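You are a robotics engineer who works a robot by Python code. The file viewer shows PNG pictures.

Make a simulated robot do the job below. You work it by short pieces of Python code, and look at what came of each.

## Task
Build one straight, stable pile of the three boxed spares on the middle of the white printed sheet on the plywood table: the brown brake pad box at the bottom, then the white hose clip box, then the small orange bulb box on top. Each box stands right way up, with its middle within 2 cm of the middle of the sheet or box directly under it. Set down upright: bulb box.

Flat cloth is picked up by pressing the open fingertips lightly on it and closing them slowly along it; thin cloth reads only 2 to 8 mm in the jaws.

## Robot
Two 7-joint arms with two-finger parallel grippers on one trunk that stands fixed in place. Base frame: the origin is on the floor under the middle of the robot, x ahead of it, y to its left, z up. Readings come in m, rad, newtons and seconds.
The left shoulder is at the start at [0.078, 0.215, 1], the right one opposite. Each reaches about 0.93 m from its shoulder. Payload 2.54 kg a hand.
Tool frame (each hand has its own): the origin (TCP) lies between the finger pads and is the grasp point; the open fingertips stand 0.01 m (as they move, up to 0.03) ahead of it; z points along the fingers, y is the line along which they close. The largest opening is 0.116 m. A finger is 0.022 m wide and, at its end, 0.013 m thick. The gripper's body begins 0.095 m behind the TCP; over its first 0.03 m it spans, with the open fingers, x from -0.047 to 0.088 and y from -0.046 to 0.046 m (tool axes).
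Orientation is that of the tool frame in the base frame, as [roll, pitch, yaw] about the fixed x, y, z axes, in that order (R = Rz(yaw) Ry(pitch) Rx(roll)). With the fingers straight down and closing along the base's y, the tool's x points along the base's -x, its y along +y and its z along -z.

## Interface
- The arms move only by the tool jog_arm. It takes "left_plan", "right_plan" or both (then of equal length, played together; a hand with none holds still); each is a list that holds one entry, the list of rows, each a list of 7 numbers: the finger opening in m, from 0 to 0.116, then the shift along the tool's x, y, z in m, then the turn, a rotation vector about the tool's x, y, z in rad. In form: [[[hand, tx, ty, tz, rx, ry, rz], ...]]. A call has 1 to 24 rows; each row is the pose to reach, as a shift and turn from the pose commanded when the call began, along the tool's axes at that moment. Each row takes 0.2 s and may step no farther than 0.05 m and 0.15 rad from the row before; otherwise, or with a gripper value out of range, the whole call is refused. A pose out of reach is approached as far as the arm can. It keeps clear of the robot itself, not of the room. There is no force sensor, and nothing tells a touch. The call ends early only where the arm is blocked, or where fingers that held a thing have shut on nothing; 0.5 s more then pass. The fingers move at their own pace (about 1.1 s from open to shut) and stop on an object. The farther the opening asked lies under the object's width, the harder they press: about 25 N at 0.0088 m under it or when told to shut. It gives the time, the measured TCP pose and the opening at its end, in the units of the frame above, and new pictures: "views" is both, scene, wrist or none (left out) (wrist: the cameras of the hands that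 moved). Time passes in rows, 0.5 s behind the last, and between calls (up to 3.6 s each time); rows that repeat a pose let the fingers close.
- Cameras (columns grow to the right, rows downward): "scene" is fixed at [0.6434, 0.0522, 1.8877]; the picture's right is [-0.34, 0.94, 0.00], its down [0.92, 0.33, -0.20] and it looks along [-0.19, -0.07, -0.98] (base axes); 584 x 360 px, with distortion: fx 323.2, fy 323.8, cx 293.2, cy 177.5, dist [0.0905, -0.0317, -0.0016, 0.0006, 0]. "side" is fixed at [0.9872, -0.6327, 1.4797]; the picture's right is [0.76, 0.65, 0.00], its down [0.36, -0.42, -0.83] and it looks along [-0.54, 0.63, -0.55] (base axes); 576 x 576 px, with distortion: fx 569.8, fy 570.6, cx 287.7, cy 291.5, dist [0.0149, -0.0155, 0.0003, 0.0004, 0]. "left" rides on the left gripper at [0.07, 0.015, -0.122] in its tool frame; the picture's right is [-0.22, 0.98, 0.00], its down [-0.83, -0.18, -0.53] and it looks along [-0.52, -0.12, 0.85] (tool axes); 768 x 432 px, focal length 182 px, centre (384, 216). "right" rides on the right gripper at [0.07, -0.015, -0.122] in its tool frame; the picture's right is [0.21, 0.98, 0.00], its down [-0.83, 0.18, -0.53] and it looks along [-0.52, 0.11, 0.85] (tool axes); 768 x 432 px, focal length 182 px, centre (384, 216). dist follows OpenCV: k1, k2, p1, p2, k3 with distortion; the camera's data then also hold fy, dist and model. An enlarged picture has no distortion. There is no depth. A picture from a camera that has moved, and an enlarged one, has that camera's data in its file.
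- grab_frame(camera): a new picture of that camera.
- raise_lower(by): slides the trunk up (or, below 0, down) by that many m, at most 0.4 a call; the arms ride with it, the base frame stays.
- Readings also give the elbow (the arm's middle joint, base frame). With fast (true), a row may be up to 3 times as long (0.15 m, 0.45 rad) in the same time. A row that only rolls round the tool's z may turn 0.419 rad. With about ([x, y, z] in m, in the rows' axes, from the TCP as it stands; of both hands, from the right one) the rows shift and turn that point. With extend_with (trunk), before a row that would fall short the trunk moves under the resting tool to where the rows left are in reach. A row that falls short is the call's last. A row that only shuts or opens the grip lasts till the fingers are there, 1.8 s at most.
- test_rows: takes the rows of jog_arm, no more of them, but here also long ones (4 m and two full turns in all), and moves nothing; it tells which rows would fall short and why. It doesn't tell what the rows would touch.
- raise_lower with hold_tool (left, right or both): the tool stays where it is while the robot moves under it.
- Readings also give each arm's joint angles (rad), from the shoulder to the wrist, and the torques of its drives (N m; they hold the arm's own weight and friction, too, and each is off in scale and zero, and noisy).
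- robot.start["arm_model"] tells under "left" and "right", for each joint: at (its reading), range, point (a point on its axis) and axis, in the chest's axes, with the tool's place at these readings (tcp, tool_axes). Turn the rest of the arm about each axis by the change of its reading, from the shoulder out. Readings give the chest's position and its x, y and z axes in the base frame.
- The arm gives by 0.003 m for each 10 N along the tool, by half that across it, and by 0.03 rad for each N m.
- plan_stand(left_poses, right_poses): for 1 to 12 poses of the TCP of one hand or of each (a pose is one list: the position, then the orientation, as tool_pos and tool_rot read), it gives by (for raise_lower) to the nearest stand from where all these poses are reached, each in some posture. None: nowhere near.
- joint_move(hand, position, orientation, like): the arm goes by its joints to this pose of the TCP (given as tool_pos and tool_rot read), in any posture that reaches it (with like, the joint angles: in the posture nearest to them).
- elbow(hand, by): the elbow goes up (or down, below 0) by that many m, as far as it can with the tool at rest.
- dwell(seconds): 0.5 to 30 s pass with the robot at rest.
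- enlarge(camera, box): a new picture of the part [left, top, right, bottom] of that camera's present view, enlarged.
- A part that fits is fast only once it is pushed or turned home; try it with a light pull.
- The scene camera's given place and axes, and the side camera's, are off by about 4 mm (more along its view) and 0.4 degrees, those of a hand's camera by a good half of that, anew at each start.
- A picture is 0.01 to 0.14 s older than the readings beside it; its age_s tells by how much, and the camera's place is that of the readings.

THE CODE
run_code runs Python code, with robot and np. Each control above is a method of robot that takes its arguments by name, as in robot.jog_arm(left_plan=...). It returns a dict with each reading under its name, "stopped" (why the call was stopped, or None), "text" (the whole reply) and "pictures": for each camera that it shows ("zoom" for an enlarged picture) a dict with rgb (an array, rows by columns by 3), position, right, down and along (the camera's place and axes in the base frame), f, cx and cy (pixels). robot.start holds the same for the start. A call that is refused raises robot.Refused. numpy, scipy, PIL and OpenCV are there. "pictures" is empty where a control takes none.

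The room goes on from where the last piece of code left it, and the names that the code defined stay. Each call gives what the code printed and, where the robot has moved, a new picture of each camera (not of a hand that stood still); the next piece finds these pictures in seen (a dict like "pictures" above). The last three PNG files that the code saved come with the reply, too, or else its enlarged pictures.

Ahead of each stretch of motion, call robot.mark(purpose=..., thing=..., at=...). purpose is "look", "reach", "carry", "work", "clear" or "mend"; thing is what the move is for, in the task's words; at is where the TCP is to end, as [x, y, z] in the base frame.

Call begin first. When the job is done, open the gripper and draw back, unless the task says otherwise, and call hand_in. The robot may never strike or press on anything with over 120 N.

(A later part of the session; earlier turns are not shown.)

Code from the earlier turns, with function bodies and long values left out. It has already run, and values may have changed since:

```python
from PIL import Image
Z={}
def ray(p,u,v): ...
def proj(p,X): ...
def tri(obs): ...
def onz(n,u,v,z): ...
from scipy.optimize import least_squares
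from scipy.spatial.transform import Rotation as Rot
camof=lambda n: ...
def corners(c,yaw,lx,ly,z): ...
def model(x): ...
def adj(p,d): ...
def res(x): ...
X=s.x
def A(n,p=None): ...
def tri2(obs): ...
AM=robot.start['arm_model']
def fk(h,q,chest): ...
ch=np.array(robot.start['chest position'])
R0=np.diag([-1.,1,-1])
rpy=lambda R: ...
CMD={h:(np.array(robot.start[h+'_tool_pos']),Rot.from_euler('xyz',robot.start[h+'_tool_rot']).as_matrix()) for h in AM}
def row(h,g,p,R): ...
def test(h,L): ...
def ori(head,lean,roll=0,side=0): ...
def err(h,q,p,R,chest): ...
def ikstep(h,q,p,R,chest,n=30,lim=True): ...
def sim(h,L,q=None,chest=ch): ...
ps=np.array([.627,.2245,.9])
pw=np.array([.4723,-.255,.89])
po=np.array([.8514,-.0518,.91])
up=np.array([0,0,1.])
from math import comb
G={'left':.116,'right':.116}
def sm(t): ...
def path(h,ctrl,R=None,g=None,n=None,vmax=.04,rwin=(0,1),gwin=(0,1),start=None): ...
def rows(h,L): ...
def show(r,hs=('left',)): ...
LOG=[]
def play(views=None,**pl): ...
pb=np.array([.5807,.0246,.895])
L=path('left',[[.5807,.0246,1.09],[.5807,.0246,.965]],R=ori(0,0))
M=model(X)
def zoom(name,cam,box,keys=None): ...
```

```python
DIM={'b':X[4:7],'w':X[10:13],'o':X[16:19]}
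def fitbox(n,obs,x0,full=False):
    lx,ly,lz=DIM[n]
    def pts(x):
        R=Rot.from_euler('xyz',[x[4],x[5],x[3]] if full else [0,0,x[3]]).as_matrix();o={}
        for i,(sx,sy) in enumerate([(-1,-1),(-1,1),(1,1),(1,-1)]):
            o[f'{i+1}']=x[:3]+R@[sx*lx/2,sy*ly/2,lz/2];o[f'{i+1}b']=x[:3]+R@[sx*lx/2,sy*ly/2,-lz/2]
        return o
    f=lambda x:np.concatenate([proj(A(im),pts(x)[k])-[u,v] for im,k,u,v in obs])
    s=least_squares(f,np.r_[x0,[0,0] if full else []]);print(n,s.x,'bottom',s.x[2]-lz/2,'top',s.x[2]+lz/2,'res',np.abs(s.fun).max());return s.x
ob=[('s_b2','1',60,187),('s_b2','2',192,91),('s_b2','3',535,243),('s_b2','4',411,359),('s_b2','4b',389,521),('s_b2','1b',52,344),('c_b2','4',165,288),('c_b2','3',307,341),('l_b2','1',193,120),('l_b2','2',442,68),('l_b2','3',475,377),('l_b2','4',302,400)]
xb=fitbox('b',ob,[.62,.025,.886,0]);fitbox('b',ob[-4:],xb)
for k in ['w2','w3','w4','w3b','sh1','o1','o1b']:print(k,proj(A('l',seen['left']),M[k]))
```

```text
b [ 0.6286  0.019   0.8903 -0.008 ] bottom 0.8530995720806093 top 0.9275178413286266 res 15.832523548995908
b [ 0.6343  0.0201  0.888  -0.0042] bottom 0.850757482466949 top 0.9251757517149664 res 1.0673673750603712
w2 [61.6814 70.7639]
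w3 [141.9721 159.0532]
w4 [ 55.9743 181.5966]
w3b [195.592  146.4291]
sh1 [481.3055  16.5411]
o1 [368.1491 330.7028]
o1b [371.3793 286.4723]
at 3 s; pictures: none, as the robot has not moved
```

```python
for im,k,u,v in ob:print(im,k,onz(A(im),u,v,.8487 if 'b' in k else .9231))
for n in ['s_b2','c_b2','l_b2']:print(n,{a:b for a,b in Z[n].items() if a!='rgb'})
zoom('s_b3','side',[315,285,445,405]);zoom('c_b3','scene',[240,195,340,265]);zoom('l_b3','left',[260,135,540,293])
```

```text
s_b2 1 [ 0.5499 -0.0194  0.9231]
s_b2 2 [0.5511 0.0642 0.9231]
s_b2 3 [0.6997 0.0637 0.9231]
s_b2 4 [ 0.6987 -0.0208  0.9231]
s_b2 4b [ 0.6993 -0.0203  0.8487]
s_b2 1b [ 0.5502 -0.0202  0.8487]
c_b2 4 [ 0.6958 -0.0209  0.9231]
c_b2 3 [0.6962 0.0637 0.9231]
l_b2 1 [ 0.5604 -0.0228  0.9231]
l_b2 2 [0.5609 0.0629 0.9231]
l_b2 3 [0.7114 0.0625 0.9231]
l_b2 4 [ 0.7103 -0.0232  0.9231]
s_b2 {'position': array([ 0.9872, -0.6327,  1.4797]), 'right': array([0.761 , 0.6487, 0.    ]), 'down': array([ 0.3591, -0.4213, -0.8328]), 'along': array([-0.5402,  0.6338, -0.5536]), 'f': 2528.5, 'cx': -121.1, 'cy': 51.1, 'age_s': 0.089}
c_b2 {'position': array([0.6434, 0.0522, 1.8877]), 'right': array([-0.3379,  0.9412,  0.    ]), 'down': array([ 0.9226,  0.3313, -0.1979]), 'along': array([-0.1862, -0.0669, -0.9802]), 'f': 1671.3, 'cx': 308.5, 'cy': -90.3, 'age_s': 0.101}
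l_b2 {'position': array([0.5117, 0.0407, 1.0891]), 'right': array([ 0.2131,  0.977 , -0.0039]), 'down': array([ 0.8269, -0.1782,  0.5333]), 'along': array([ 0.5204, -0.1168, -0.8459]), 'f': 498.6, 'cx': 340.3, 'cy': 221.5, 'age_s': 0.052}
s_b3 {'b2': (103, 47), 'b2b': (95, 197), 'b3': (430, 191), 'b3b': (407, 347), 'b4': (306, 301), 'b4b': (287, 461), 'sh1': (119, 86)}
c_b3 {'b2': (422, 24), 'b2b': (415, 39), 'b3': (336, 272), 'b3b': (335, 270), 'b4': (196, 221), 'b4b': (205, 222), 'sh1': (548, 18)}
l_b3 {'b3': (475, 287), 'b3b': (444, 200), 'b4': (283, 318), 'b4b': (296, 227), 'o1b': (306, 414), 'sh4': (512, 327)}
at 3 s; pictures: s_b3.png, c_b3.png, l_b3.png
```

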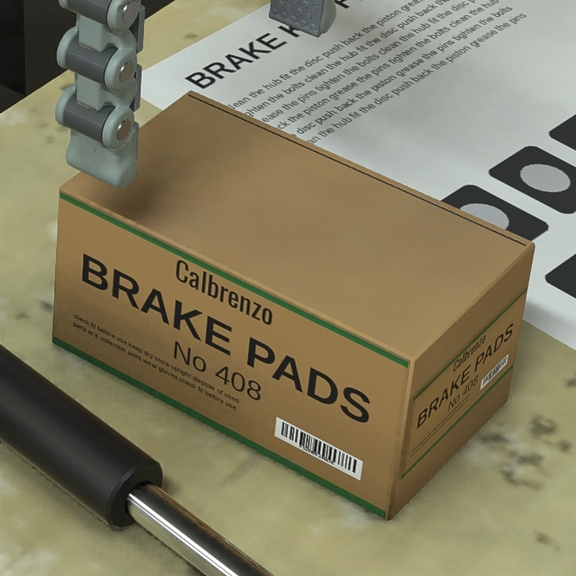

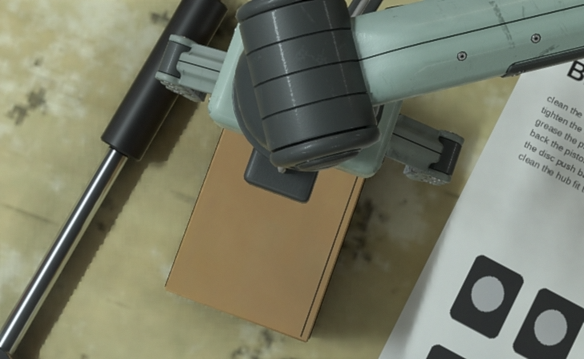

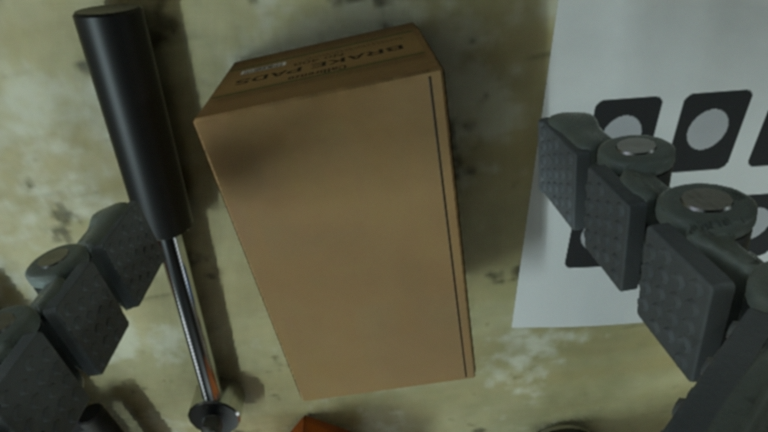

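```python
r=robot.dwell(seconds=1.0);show(r)
zoom('s_b3','side',[325,290,465,420]);zoom('c_b3','scene',[230,200,345,280]);zoom('l_b3','left',[250,150,530,308])
```

```text
t 3.9 stopped None chest [0.0476, -0.0008, 0.9998]
left [0.5814, 0.0261, 0.9674] cmd [0.5807 0.0246 0.965 ] roterr [-0.0026  0.001   0.0006] grip 0.116
  q [2.07, 0.291, -1.758, 1.299, -1.101, 1.667, -2.155] tau [22.17, -0.64, 5.99, -2.91, -0.09, -0.1, 0.25] elbow [0.3776, 0.2987, 1.1612]
s_b3 {'b2': (55, 24), 'b2b': (47, 162), 'b3': (358, 157), 'b3b': (337, 302), 'b4': (243, 259), 'b4b': (226, 408), 'sh1': (70, 59)}
c_b3 {'b2b': (411, 12), 'b3': (342, 216), 'b3b': (341, 214), 'b4': (219, 171), 'b4b': (226, 173)}
l_b3 {'b3': (501, 246), 'b3b': (471, 158), 'b4': (309, 277), 'b4b': (322, 186), 'o1b': (332, 373), 'o2b': (389, 394), 'o3b': (358, 426), 'o4b': (303, 408), 'sh4': (538, 285)}
at 4 s; pictures: scene, side, s_b3.png, c_b3.png, l_b3.png
```

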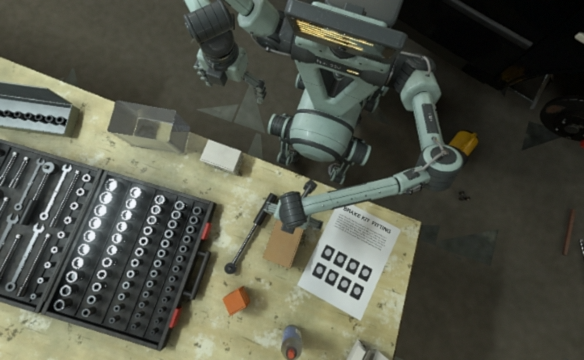

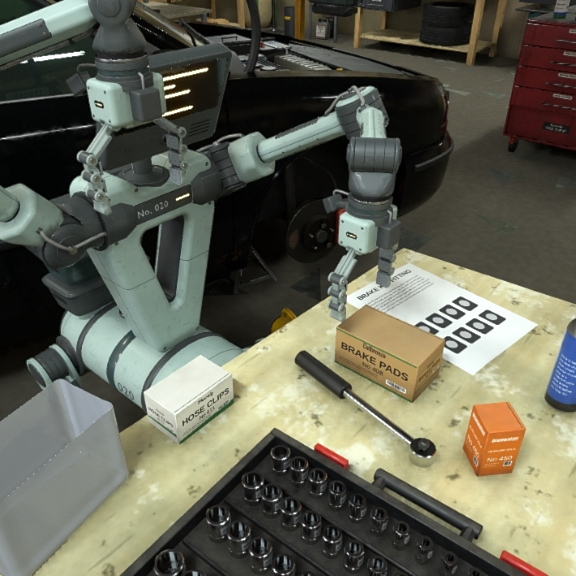

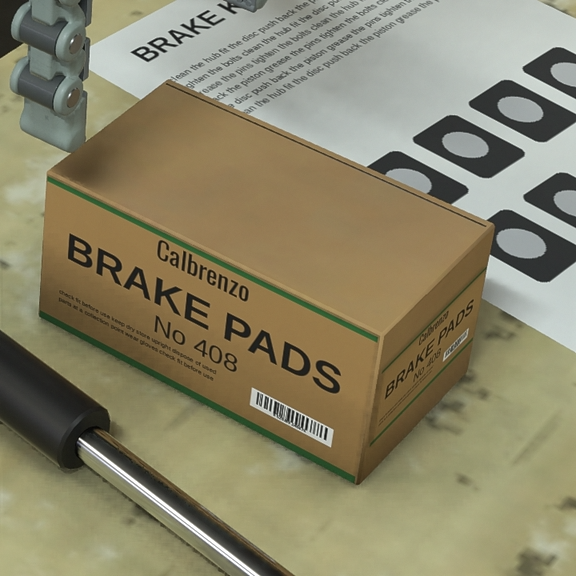

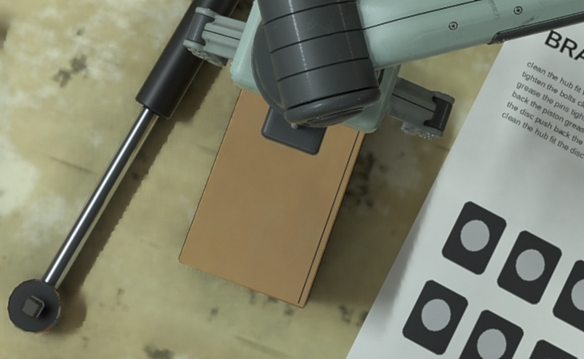

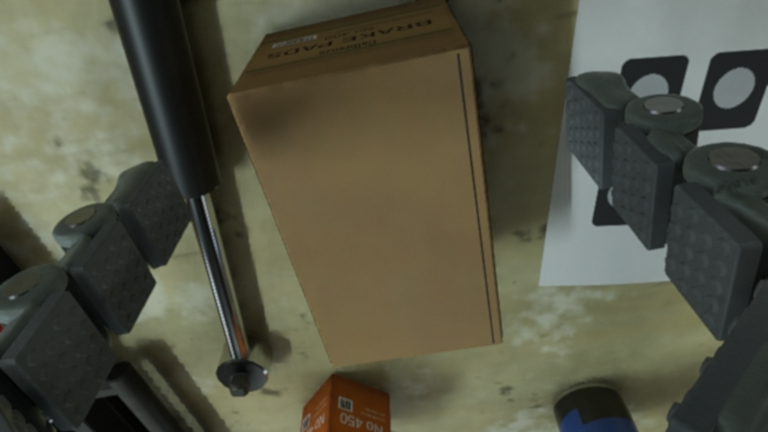

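```python
ob=[('s_b3','1',48,170),('s_b3','2',168,80),('s_b3','3',494,225),('s_b3','4',381,335),('s_b3','4b',358,486),('s_b3','1b',39,317),('c_b3','4',178,260),('c_b3','3',302,307),('l_b3','1',227,95),('l_b3','2',470,46),('l_b3','3',503,343),('l_b3','4',332,366)]
for im,k,u,v in ob:print(im,k,onz(A(im),u,v,.8487 if 'b' in k else .9231))
xb=fitbox('b',ob,[.62,.025,.886,0]);fitbox('b',ob[-4:],xb)
print(r['left_tool_pos'])
pb=np.array([xb[0],xb[1],.895])
L=path('left',[pb+[0,0,.075],pb+[0,0,.05],pb],vmax=.025);print(len(L),[p.round(3) for p,_,_ in L])
print(robot.test_rows(left_plan=rows('left',L))['text'])
```

```text
s_b3 1 [ 0.5666 -0.0199  0.9231]
s_b3 2 [0.5675 0.0627 0.9231]
s_b3 3 [0.7167 0.062  0.9231]
s_b3 4 [ 0.716  -0.0221  0.9231]
s_b3 4b [ 0.7164 -0.0217  0.8487]
s_b3 1b [ 0.567  -0.021   0.8487]
c_b3 4 [ 0.716  -0.0227  0.9231]
c_b3 3 [0.7167 0.0614 0.9231]
l_b3 1 [ 0.5664 -0.0222  0.9231]
l_b3 2 [0.5673 0.0627 0.9231]
l_b3 3 [0.7169 0.0627 0.9231]
l_b3 4 [ 0.7157 -0.023   0.9231]
b [ 0.6417  0.0202  0.8862 -0.0055] bottom 0.8489752206118647 top 0.923393489859882 res 2.4237647220220992
b [ 0.6408  0.0202  0.8871 -0.0049] bottom 0.8498473901680914 top 0.9242656594161087 res 1.498311185506168
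[0.5814, 0.0261, 0.9674]
7 [array([0.59 , 0.024, 0.966]), array([0.606, 0.023, 0.965]), array([0.626, 0.021, 0.959]), array([0.638, 0.02 , 0.941]), array([0.641, 0.02 , 0.92 ]), array([0.642, 0.02 , 0.904]), array([0.642, 0.02 , 0.895])]
every row is in reach
at 4 s; pictures: scene, side
```

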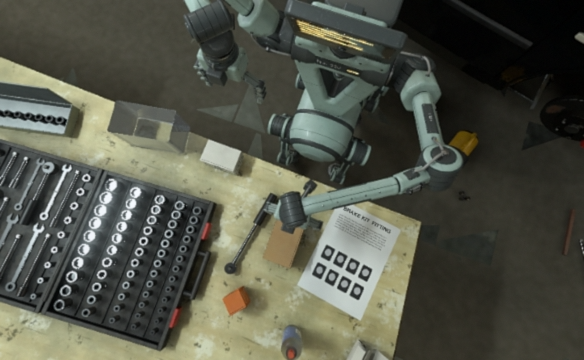

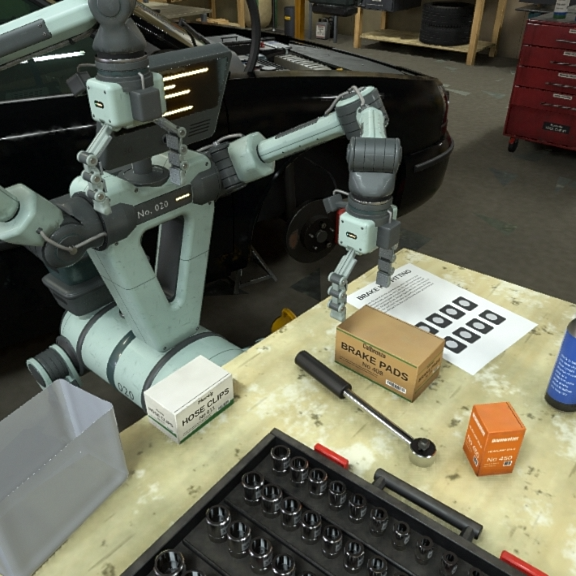

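```python
pb=np.array([.6412,.0198,.895])
robot.mark(purpose='reach',thing='brown brake pad box',at=list(pb))
L=path('left',[pb+[0,0,.075],pb+[0,0,.05],pb],R=ori(-.3,0),vmax=.025)
r=play(left=L)
```

```text
t 5.6 stopped None chest [0.0476, -0.0008, 0.9994]
left [0.6414, 0.0194, 0.8963] cmd [0.6412 0.0198 0.895 ] roterr [-0.0016  0.     -0.0014] grip 0.116
  q [1.932, 0.197, -1.817, 1.093, -1.178, 1.588, -2.295] tau [23.83, -0.94, 5.81, -2.85, -0.11, -0.17, 0.27] elbow [0.4054, 0.2658, 1.1155]
at 6 s; pictures: scene, left, side
```

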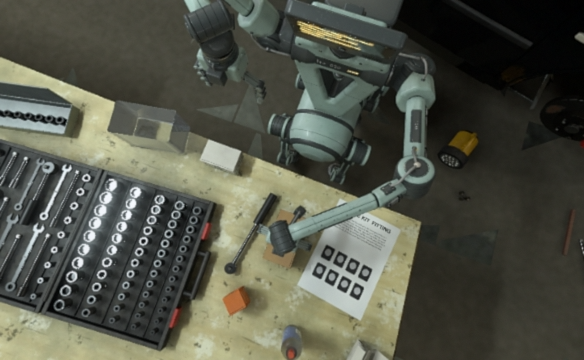

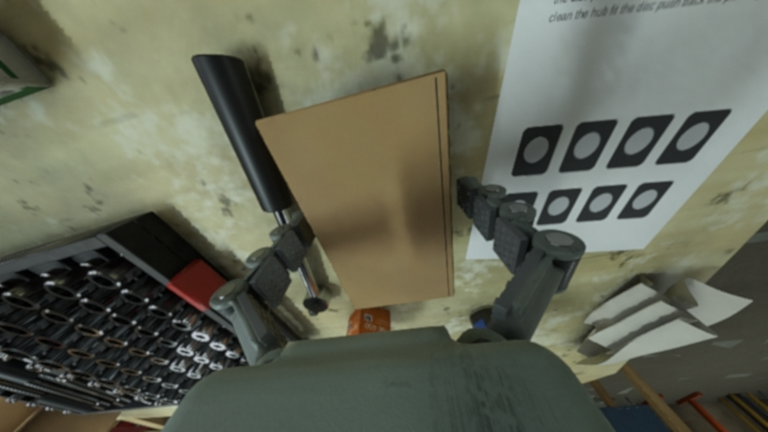

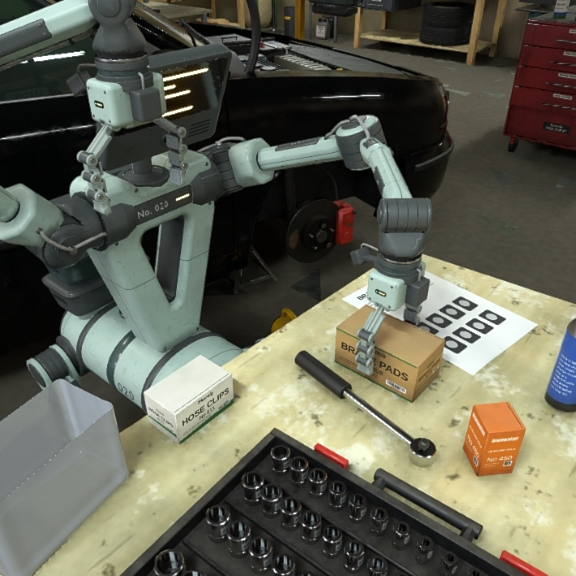

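```python
Z['l_t']=seen['left']
fitbox('b',[('l_t','1',255,121),('l_t','2',446,69),('l_t','3',454,296),('l_t','4',354,309)],xb)
def grip(h,g):return play(**{h:[(CMD[h][0],CMD[h][1],g)]})
r=grip('left',.072)
```

```text
b [ 0.6386  0.0192  0.8882 -0.0067] bottom 0.8510311690328769 top 0.9254494382808942 res 0.7164922019080109
t 6.8 stopped None chest [0.0475, -0.0006, 0.9994]
left [0.641, 0.0197, 0.8966] cmd [0.6412 0.0198 0.895 ] roterr [0.0016 0.001  0.0006] grip 0.0846
  q [1.934, 0.197, -1.817, 1.091, -1.178, 1.59, -2.293] tau [24.18, -1.93, 5.86, -2.07, 0.2, -0.65, 0.21] elbow [0.4055, 0.2592, 1.1182]
at 7 s; pictures: scene, left, side
```

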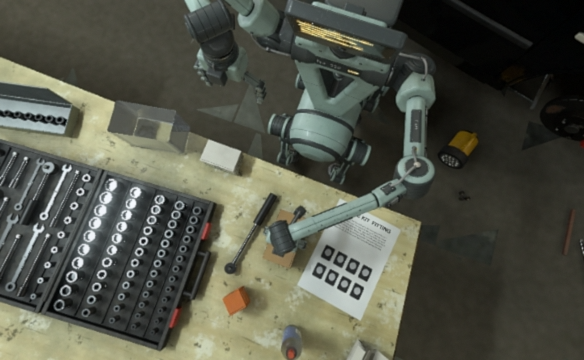

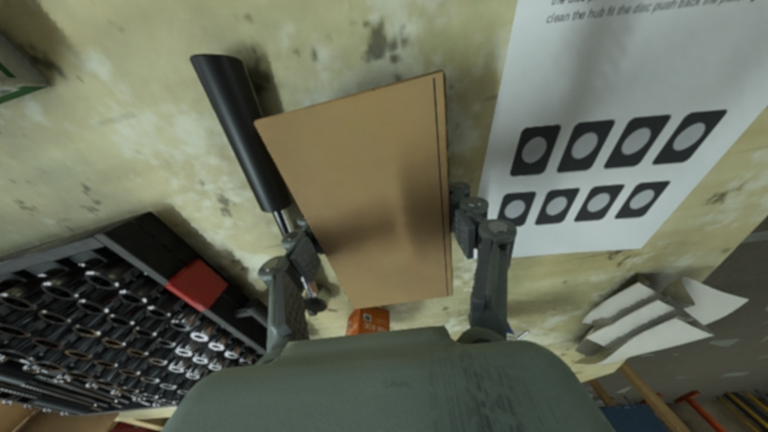

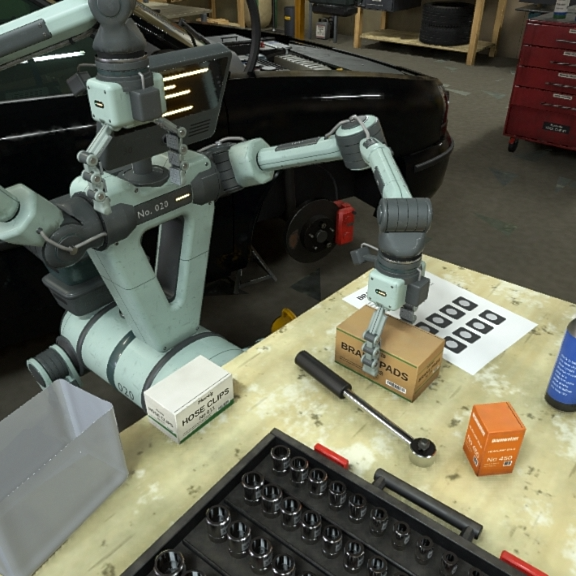

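```python
ps=np.array([.6272,.2245,.895])
robot.mark(purpose='carry',thing='brown brake pad box',at=list(ps))
L=path('left',[pb+[0,0,.075],ps+[0,0,.075],ps+[0,0,.02]],R=ori(-8,0),vmax=.03,rwin=(.15,.85));print(len(L))
r=play(left=L)
zoom('s_b4','side',[345,235,545,395]);zoom('c_b4','scene',[260,185,450,335])
```

```text
12
t 10.5 stopped None chest [0.0501, 0.0007, 1.001]
left [0.6271, 0.2239, 0.9162] cmd [0.6272 0.2245 0.915 ] roterr [-0.0012  0.0032 -0.001 ] grip 0.0846
  q [2.002, 0.651, -1.84, 1.326, -1.241, 1.655, -2.641] tau [32.45, -3.23, 10.26, -3.13, -0.19, -0.19, 0.27] elbow [0.3459, 0.4107, 1.1173]
s_b4 {'b3': (193, 312), 'b3b': (178, 413), 'b4': (113, 383), 'b4b': (100, 487), 'o1': (370, 546), 'o2': (472, 537), 'sh2': (186, 138), 'sh3': (556, 314), 'sh4': (368, 461), 'tc': (170, 94)}
c_b4 {'b1': (134, 13), 'b1b': (135, 21), 'b2': (198, 35), 'b2b': (195, 43), 'b3': (158, 153), 'b3b': (157, 152), 'b4': (91, 129), 'b4b': (95, 129), 'o1': (12, 252), 'o1b': (24, 243), 'o2': (31, 293), 'o2b': (41, 280), 'o3b': (6, 299), 'sh1': (258, 33), 'sh2': (405, 108), 'sh3': (306, 324), 'sh4': (154, 241), 'tc': (452, 88)}
at 11 s; pictures: scene, left, side, s_b4.png, c_b4.png
```

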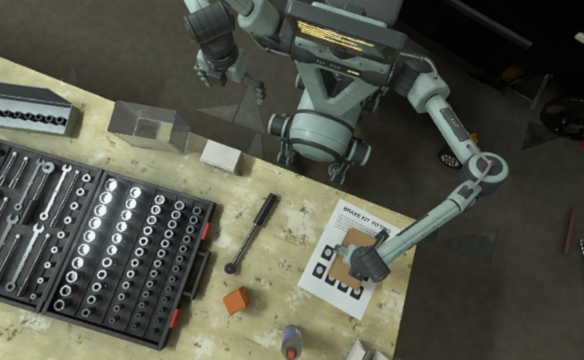

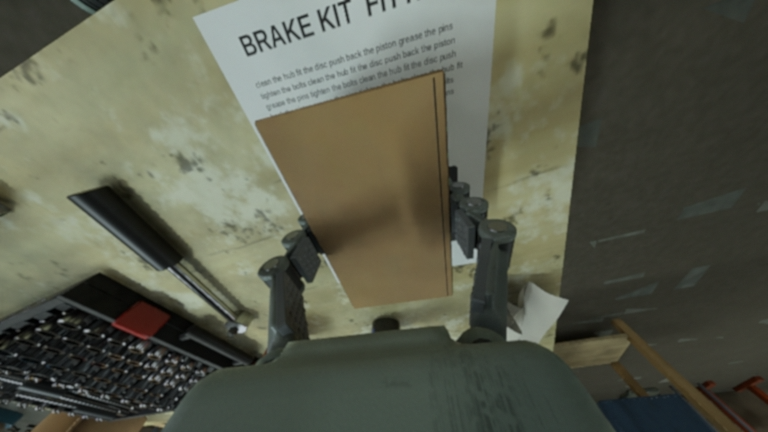

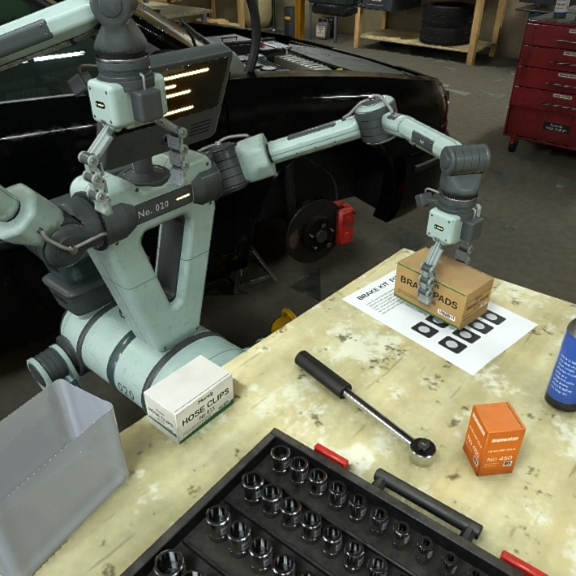

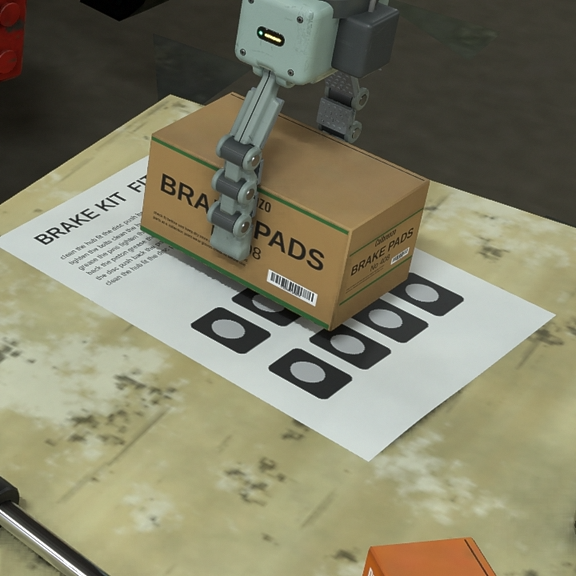

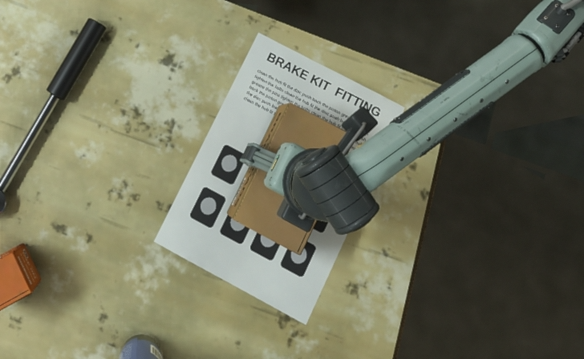

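```python
xb=fitbox('b',[('s_b4','1',151,135),('s_b4','2',234,93),('s_b4','3',429,180),('s_b4','4',352,232),('s_b4','4b',331,331),('s_b4','1b',141,232),('c_b4','1',281,102),('c_b4','4',228,214),('c_b4','3',297,253)],[.627,.2245,.906,-.14],full=True)
assert np.linalg.norm(xb[:2]-X[19:21])<.006
ps=np.r_[CMD['left'][0][:2]+X[19:21]-xb[:2],.8945];print(ps)
r=play(left=path('left',[ps],n=4))
```

```text
b [ 0.6305  0.2195  0.908  -0.1432  0.012  -0.0069] bottom 0.8707924105460434 top 0.9452106797940607 res 5.338768031356523
Traceback (most recent call last):
  File "code20", line 2, in <module>
    assert np.linalg.norm(xb[:2]-X[19:21])<.006
           ^^^^^^^^^^^^^^^^^^^^^^^^^^^^^^^^^^^^
AssertionError
at 11 s; pictures: none, as the robot has not moved
```

```python
os_=[('s_b4','1',151,135),('s_b4','2',234,93),('s_b4','3',429,180),('s_b4','4',352,232),('s_b4','4b',331,331),('s_b4','1b',141,232)]
for im,k,u,v in os_+[('c_b4','1',281,102),('c_b4','4',228,214),('c_b4','3',297,253)]:print(im,k,onz(A(im),u,v,.8687 if 'b' in k else .9431))
zoom('c_b5','scene',[305,220,415,295])
```

```text
s_b4 1 [0.5496 0.1907 0.9431]
s_b4 2 [0.5627 0.2747 0.9431]
s_b4 3 [0.7082 0.2539 0.9431]
s_b4 4 [0.698  0.1699 0.9431]
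s_b4 4b [0.6968 0.1722 0.8687]
s_b4 1b [0.5507 0.1909 0.8687]
c_b4 1 [0.5511 0.1835 0.9431]
c_b4 4 [0.6926 0.165  0.9431]
c_b4 3 [0.7067 0.2522 0.9431]
c_b5 {'sh2': (488, 47), 'tc': (582, 9)}
at 11 s; pictures: c_b5.png
```

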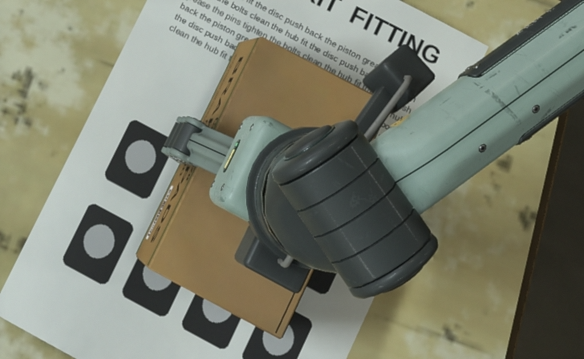

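```python
xb=fitbox('b',os_+[('c_b5','1',258,38),('c_b5','1b',240,42),('c_b5','4',149,268),('c_b5','4b',137,254),('c_b5','3',281,339)],[.627,.2245,.906,-.14],full=True)
assert np.linalg.norm(xb[:2]-X[19:21])<.006
ps=np.r_[CMD['left'][0][:2]+X[19:21]-xb[:2],.8945];print(ps)
r=play(left=path('left',[ps],n=4))
```

```text
b [ 0.6282  0.2249  0.9044 -0.1365  0.0046  0.003 ] bottom 0.8671612612533137 top 0.941579530501331 res 2.4146472187192103
[0.626  0.2241 0.8945]
t 11.6 stopped None chest [0.0498, 0.0006, 1.0011]
left [0.6266, 0.2248, 0.8976] cmd [0.626  0.2241 0.8945] roterr [ 0.003   0.0026 -0.001 ] grip 0.0846
  q [1.976, 0.661, -1.845, 1.347, -1.26, 1.625, -2.632] tau [28.13, -3.52, 9.28, -2.83, -0.04, -0.17, 0.2] elbow [0.3441, 0.415, 1.1075]
at 12 s; pictures: scene, left, side
```

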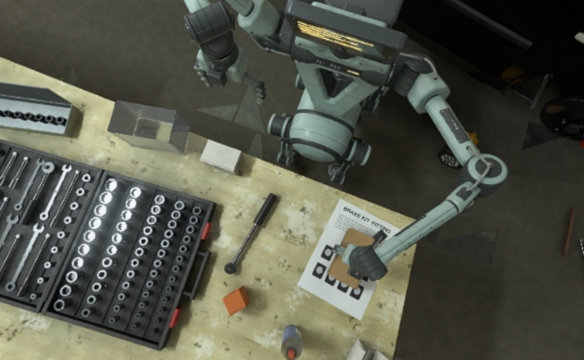

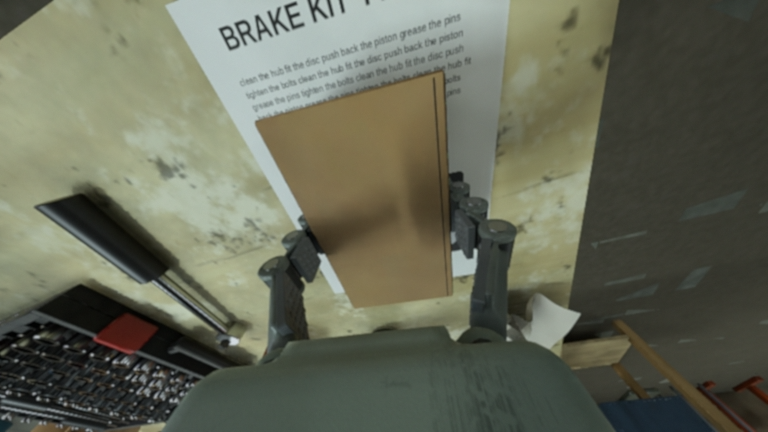

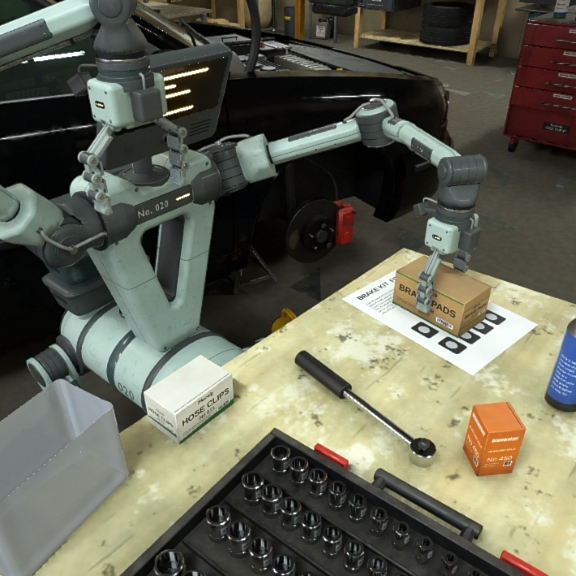

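```python
pw=np.array([.4723,-.255,.886])
def test2(**pl):
    print(robot.test_rows(**{h+'_plan':[[row(h,.1,p,R) for p,R in L]] for h,L in pl.items()})['text'])
pr=np.array([.33,-.39,1.17])
for ln in [0,10]:
    Ll=[(ps+.08*up,ori(-8,0)),(pw+.07*up,ori(90,-ln)),(pw,ori(90,-ln)),(pw+.11*up,ori(90,-ln)),(ps+.1*up,ori(170,-ln)),(ps+.06*up,ori(170,-ln)),(ps+.15*up,ori(170,-ln))]
    test2(left=Ll,right=[(pr,CMD['right'][1])]*len(Ll))
    sim('left',Ll,q=r['left_joint angles'])
test2(left=Ll)
zoom('s_w2','side',[130,340,250,460])
```

```text
left hand would fall short: row 4 (row 4: joint 2 at its end (1 is at the shoulder); short by 0.012 m and 0.0 rad; another posture of the arm reaches the last pose; with extend_with the robot looks for a place from which the rows are in reach)
[0.626 0.224 0.974] [ 2.07  0.61 -1.81  1.23 -1.21  1.76 -2.68] 0.0001 el [0.34 0.4  1.14] wr [0.63 0.22 1.21]
[ 0.472 -0.255  0.956] [ 2.18 -0.37 -1.83  0.88 -0.83  1.58 -0.36] 0.029 el [0.34 0.07 1.18] wr [ 0.49 -0.24  1.2 ]
[ 0.472 -0.255  0.886] [ 2.03 -0.37 -1.8   1.   -0.99  1.49 -0.27] 0.0031 el [0.37 0.07 1.14] wr [ 0.47 -0.25  1.12]
[ 0.472 -0.255  0.996] [ 2.13 -0.37 -1.63  0.77 -1.    1.74 -0.35] 0.0409 el [0.35 0.07 1.17] wr [ 0.49 -0.23  1.24]
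[0.626 0.224 0.994] [ 2.19  0.56 -1.97  1.19 -1.08  1.72  0.38] 0.0 el [0.33 0.39 1.17] wr [0.63 0.22 1.23]
[0.626 0.224 0.954] [ 2.15  0.6  -1.99  1.26 -1.1   1.64  0.41] 0.0 el [0.33 0.4  1.16] wr [0.63 0.22 1.19]
[0.626 0.224 1.044] [ 2.23  0.51 -1.96  1.06 -1.06  1.82  0.33] 0.0 el [0.33 0.37 1.19] wr [0.63 0.22 1.28]
every row is in reach
[0.626 0.224 0.974] [ 2.07  0.61 -1.81  1.23 -1.21  1.76 -2.68] 0.0001 el [0.34 0.4  1.14] wr [0.63 0.22 1.21]
[ 0.472 -0.255  0.956] [ 2.2  -0.27 -1.83  1.08 -0.78  1.35 -0.33] 0.0 el [0.35 0.1  1.19] wr [ 0.47 -0.21  1.19]
[ 0.472 -0.255  0.886] [ 2.13 -0.26 -1.91  1.19 -0.83  1.21 -0.3 ] 0.0001 el [0.36 0.1  1.17] wr [ 0.47 -0.21  1.12]
[ 0.472 -0.255  0.996] [ 2.24 -0.28 -1.8   0.99 -0.75  1.44 -0.36] 0.0 el [0.34 0.1  1.2 ] wr [ 0.47 -0.21  1.23]
[0.626 0.224 0.994] [ 2.45  0.56 -2.35  1.39 -0.89  1.37  0.35] 0.0 el [0.28 0.39 1.23] wr [0.59 0.23 1.23]
[0.626 0.224 0.954] [ 2.42  0.58 -2.38  1.46 -0.93  1.28  0.38] 0.0 el [0.29 0.39 1.22] wr [0.59 0.23 1.19]
[0.626 0.224 1.044] [ 2.48  0.52 -2.32  1.27 -0.85  1.48  0.31] 0.0 el [0.28 0.37 1.24] wr [0.59 0.23 1.28]
every row is in reach
s_w2 {'w1': (65, 251), 'w1b': (92, 392), 'w2': (338, 72), 'w2b': (353, 209), 'w3': (489, 165), 'w3b': (499, 304), 'w4': (217, 361), 'w4b': (239, 504)}
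at 12 s; pictures: scene, side, s_w2.png
```

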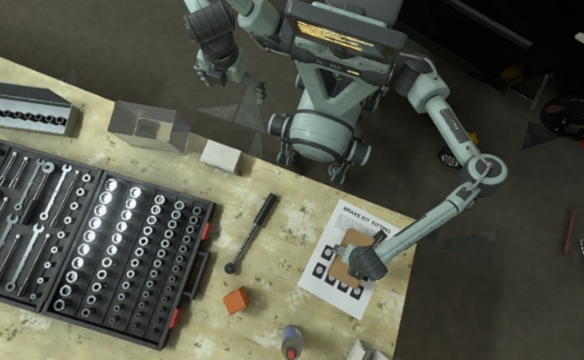

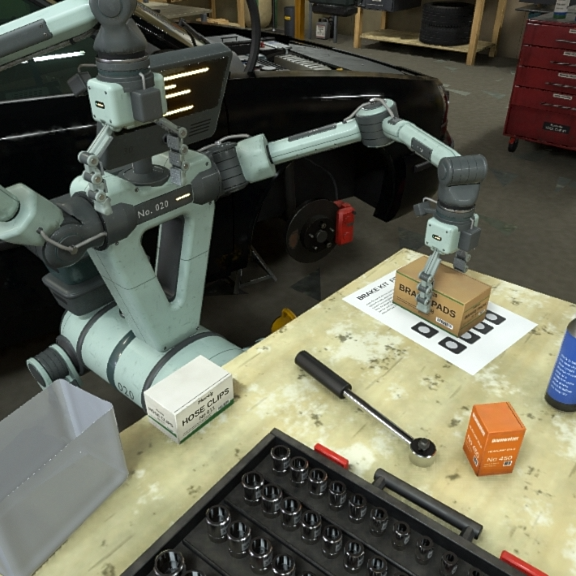

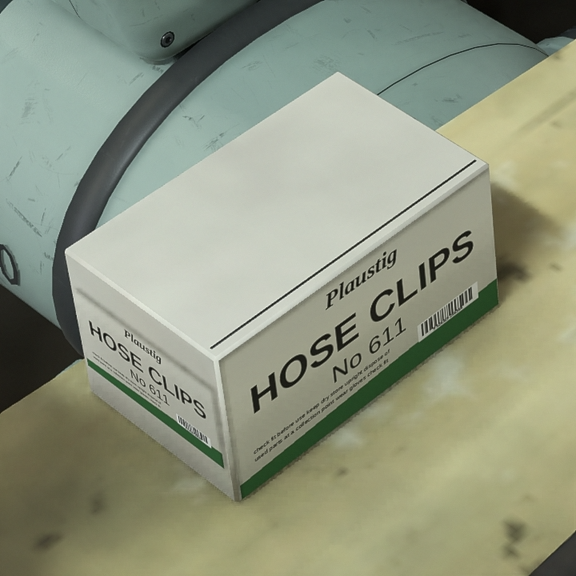

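```python
robot.mark(purpose='clear',thing='brown brake pad box',at=list(ps))
r=grip('left',.112)
Rw=ori(90,-12);pre=pw-.07*Rw[:,2]
L=path('left',[ps+.10*up,ps+.14*up,ps+[-.02,-.05,.14],pre+[0,.03,.07],pre],R=Rw,vmax=.045,rwin=(.27,.97));print(len(L))
print([p.round(3) for p,_,_ in L])
Lr=path('right',[pr],n=12);Lr+=[Lr[-1]]*(len(L)-12)
assert len(L)<=24 and all(np.linalg.norm(p[:2]-ps[:2])<.005 for p,_,_ in L[:8] if p[2]<.95)
robot.mark(purpose='reach',thing='white hose clip box',at=list(pw))
r=play(left=L,right=Lr)
```

```text
t 13.2 stopped None chest [0.048, 0.0008, 1.0003]
left [0.6267, 0.2247, 0.8953] cmd [0.626  0.2241 0.8945] roterr [ 0.003   0.0026 -0.001 ] grip 0.1113
  q [1.969, 0.661, -1.847, 1.347, -1.262, 1.621, -2.634] tau [22.34, -3.96, 6.33, -2.13, -0.07, -0.09, 0.21] elbow [0.3457, 0.4137, 1.1059]
24
[array([0.626, 0.224, 0.903]), array([0.626, 0.224, 0.916]), array([0.626, 0.224, 0.932]), array([0.625, 0.222, 0.952]), array([0.624, 0.218, 0.975]), array([0.619, 0.204, 0.996]), array([0.61 , 0.181, 1.009]), array([0.601, 0.154, 1.016]), array([0.59 , 0.124, 1.02 ]), array([0.58 , 0.093, 1.021]), array([0.569, 0.062, 1.021]), array([0.558, 0.03 , 1.02 ]), array([ 0.547, -0.003,  1.018]), array([ 0.536, -0.034,  1.015]), array([ 0.526, -0.065,  1.012]), array([ 0.516, -0.095,  1.007]), array([ 0.506, -0.123,  1.003]), array([ 0.498, -0.149,  0.997]), array([ 0.49 , -0.173,  0.991]), array([ 0.484, -0.194,  0.985]), array([ 0.479, -0.212,  0.977]), array([ 0.475, -0.226,  0.97 ]), array([ 0.473, -0.236,  0.961]), array([ 0.472, -0.24 ,  0.954])]
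t 18.4 stopped None chest [0.0477, 0.0002, 1.0005]
left [0.4734, -0.2392, 0.9548] cmd [ 0.4723 -0.2404  0.9545] roterr [-0.0006 -0.0016 -0.0019] grip 0.1113
  q [2.241, -0.208, -1.881, 1.178, -0.721, 1.271, -0.353] tau [18.93, 5.96, 4.35, -4.49, -0.02, -0.38, 0.3] elbow [0.3503, 0.1258, 1.205]
right [0.3303, -0.3889, 1.1707] cmd [ 0.33 -0.39  1.17] roterr [0. 0. 0.] grip 0.1162
  q [0.239, 2.344, 0.33, 1.606, -0.696, 2.011, -2.861] tau [4.88, 8.11, 4.11, -4.52, 0.0, 0.03, -0.02] elbow [0.0372, -0.4633, 1.2448]
at 18 s; pictures: scene, right, left, side
```

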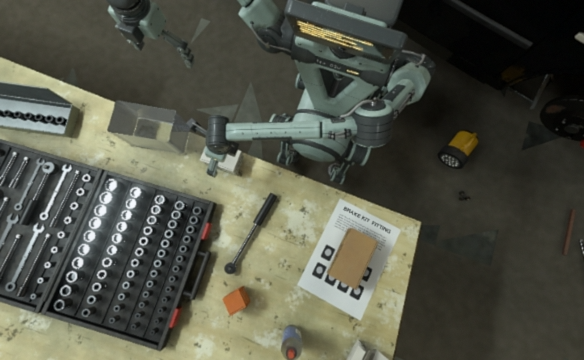

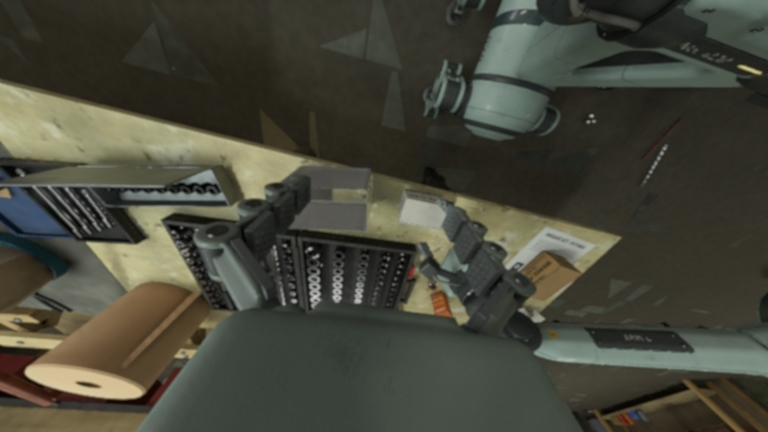

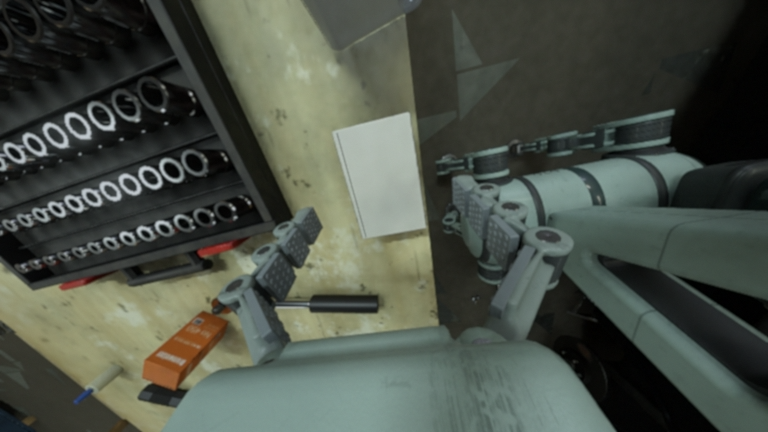

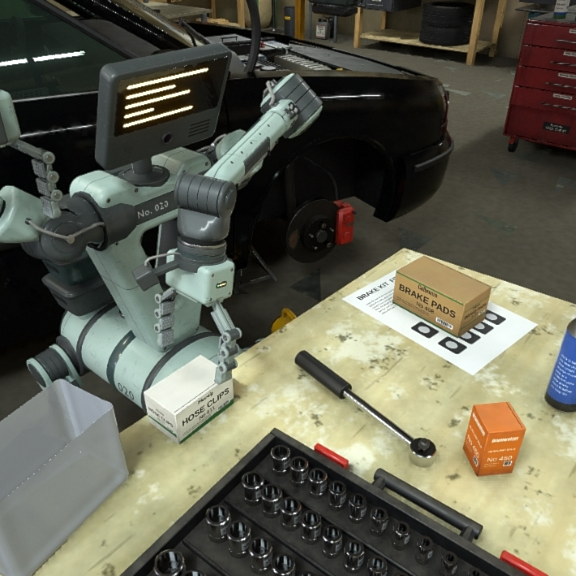

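```python
zoom('l_w','left',[250,100,520,252]);zoom('s_b6','side',[385,240,500,350]);zoom('c_b6','scene',[305,220,415,295])
```

```text
l_w {'w1': (450, 31), 'w1b': (439, 59), 'w2': (500, 359), 'w2b': (479, 309), 'w3': (320, 391), 'w3b': (339, 336), 'w4': (232, 87), 'w4b': (277, 99)}
s_b6 {'b3': (135, 429), 'sh2': (123, 128), 'tc': (95, 52)}
c_b6 {'sh2': (488, 47), 'tc': (582, 9)}
at 18 s; pictures: l_w.png, s_b6.png, c_b6.png
```

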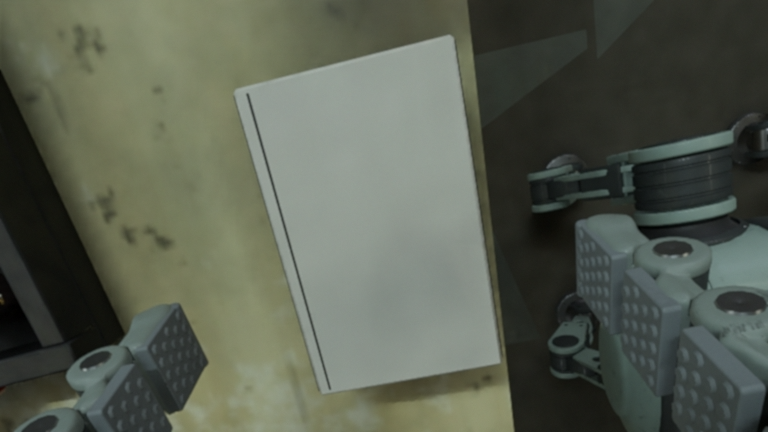

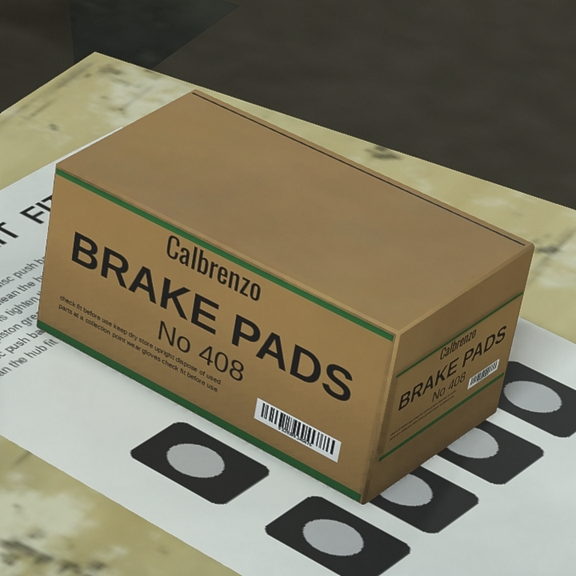

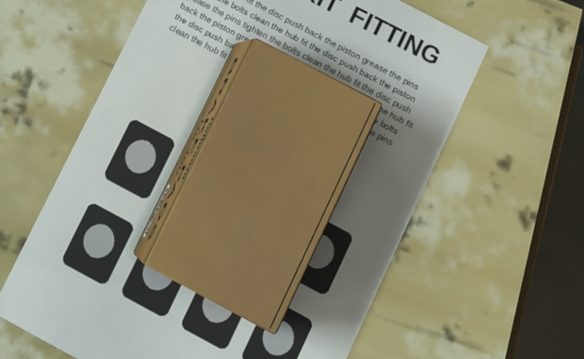

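```python
xb=fitbox('b',[('s_b6','1',57,165),('s_b6','2',195,89),('s_b6','3',534,245),('s_b6','4',398,335),('s_b6','4b',363,506),('s_b6','1b',37,327),('c_b6','1',253,38),('c_b6','2',382,103),('c_b6','4',146,264),('c_b6','3',275,334)],[.627,.2245,.886,-.14])
xw=fitbox('w',[('l_w','1',453,35),('l_w','2',501,363),('l_w','3',321,393),('l_w','4',234,90)],[.472,-.255,.878,0])
pw=np.array([.4718,-.2545,.886])
assert np.linalg.norm(xw[:2]-pw[:2])<.004
r=play(left=path('left',[pw],g=.10,vmax=.022))
```

```text
b [ 0.6277  0.2247  0.886  -0.139 ] bottom 0.8487906182165993 top 0.9232088874646166 res 1.6860057667490196
w [ 0.472  -0.2539  0.8786 -0.0036] bottom 0.8489612017186894 top 0.9083105144755967 res 0.7872177427892666
t 19.8 stopped None chest [0.0477, 0.0002, 1.0004]
left [0.4718, -0.2543, 0.8849] cmd [ 0.4718 -0.2545  0.886 ] roterr [ 0.0034 -0.0016 -0.0019] grip 0.0997
  q [2.164, -0.255, -1.953, 1.222, -0.761, 1.145, -0.325] tau [19.0, 4.96, 5.06, -4.3, -0.07, -0.42, 0.26] elbow [0.3585, 0.1119, 1.1814]
at 20 s; pictures: scene, left, side
```

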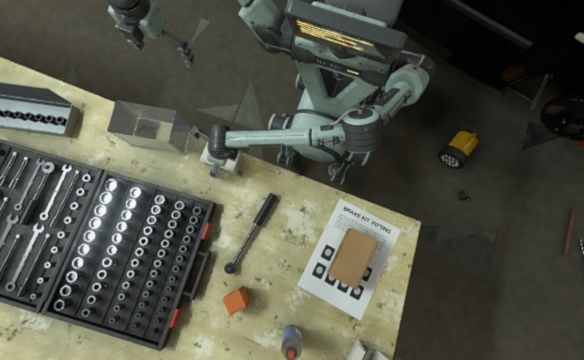

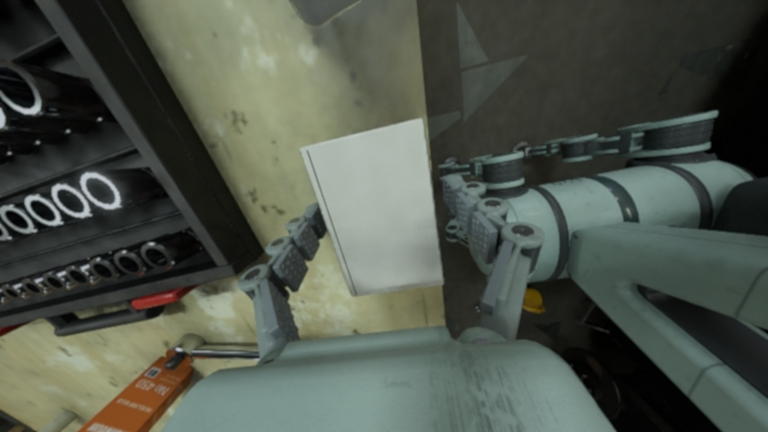

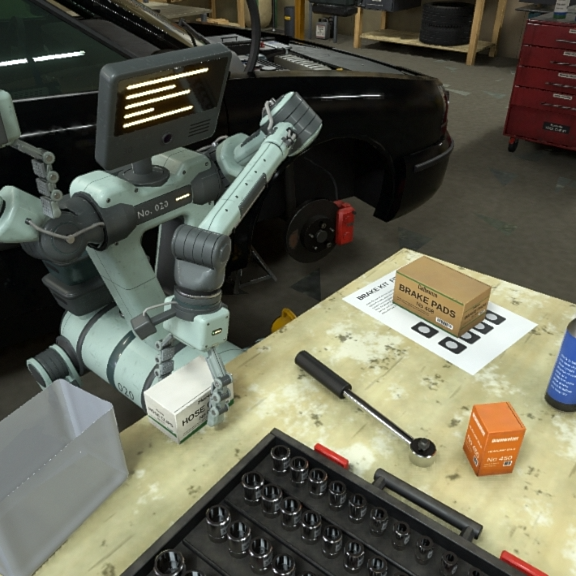

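```python
r=grip('left',.059)
assert .064<r['left_grip_width']<.073
pw2=np.array([xb[0],xb[1],.9605])
robot.mark(purpose='carry',thing='white hose clip box',at=list(pw2))
Rw2=ori(172.1,-12)
L=path('left',[pw+[0,.005,.11],pw+[.02,.08,.14],pw2+[0,-.01,.07],pw2+.02*up],R=Rw2,vmax=.043,rwin=(.15,.92));print(len(L),[p.round(3) for p,_,_ in L])
r=play(left=L)
zoom('s_w3','side',[385,205,505,325]);zoom('c_w3','scene',[305,220,415,295]);zoom('l_w3','left',[220,95,580,298])
```

```text
t 20.8 stopped None chest [0.0477, 0.0003, 1.0004]
left [0.4726, -0.2538, 0.886] cmd [ 0.4718 -0.2545  0.886 ] roterr [ 0.0034  0.0006 -0.0023] grip 0.0688
  q [2.162, -0.255, -1.953, 1.218, -0.761, 1.147, -0.326] tau [19.32, 4.98, 5.14, -4.23, -0.01, -0.22, 0.3] elbow [0.3625, 0.1085, 1.178]
19 [array([ 0.472, -0.254,  0.897]), array([ 0.472, -0.251,  0.914]), array([ 0.475, -0.243,  0.935]), array([ 0.479, -0.227,  0.957]), array([ 0.487, -0.201,  0.975]), array([ 0.497, -0.17 ,  0.989]), array([ 0.508, -0.135,  0.998]), array([ 0.521, -0.098,  1.005]), array([ 0.534, -0.059,  1.01 ]), array([ 0.547, -0.02 ,  1.013]), array([0.56 , 0.019, 1.014]), array([0.572, 0.057, 1.014]), array([0.585, 0.093, 1.013]), array([0.596, 0.126, 1.01 ]), array([0.606, 0.156, 1.007]), array([0.615, 0.182, 1.002]), array([0.621, 0.203, 0.996]), array([0.626, 0.218, 0.989]), array([0.628, 0.225, 0.98 ])]
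t 25.0 stopped None chest [0.0479, 0.0005, 1.0003]
left [0.6285, 0.2269, 0.9827] cmd [0.6277 0.2247 0.9805] roterr [-0.0012 -0.0044 -0.0042] grip 0.0688
  q [2.34, 0.654, -2.157, 1.44, -1.084, 1.408, 0.48] tau [21.9, -5.68, 6.7, -4.1, -0.26, -0.51, 0.21] elbow [0.2924, 0.4139, 1.192]
s_w3 {'b3': (130, 567), 'sh2': (118, 279), 'tc': (92, 206)}
c_w3 {'sh2': (488, 47), 'tc': (582, 9)}
l_w3 {'b1b': (756, 235), 'b2': (712, 325), 'b2b': (626, 272), 'b3': (692, 27), 'b3b': (595, 54), 'sh1': (533, 347), 'sh2': (274, 386)}
at 25 s; pictures: scene, left, side, s_w3.png, c_w3.png, l_w3.png
```

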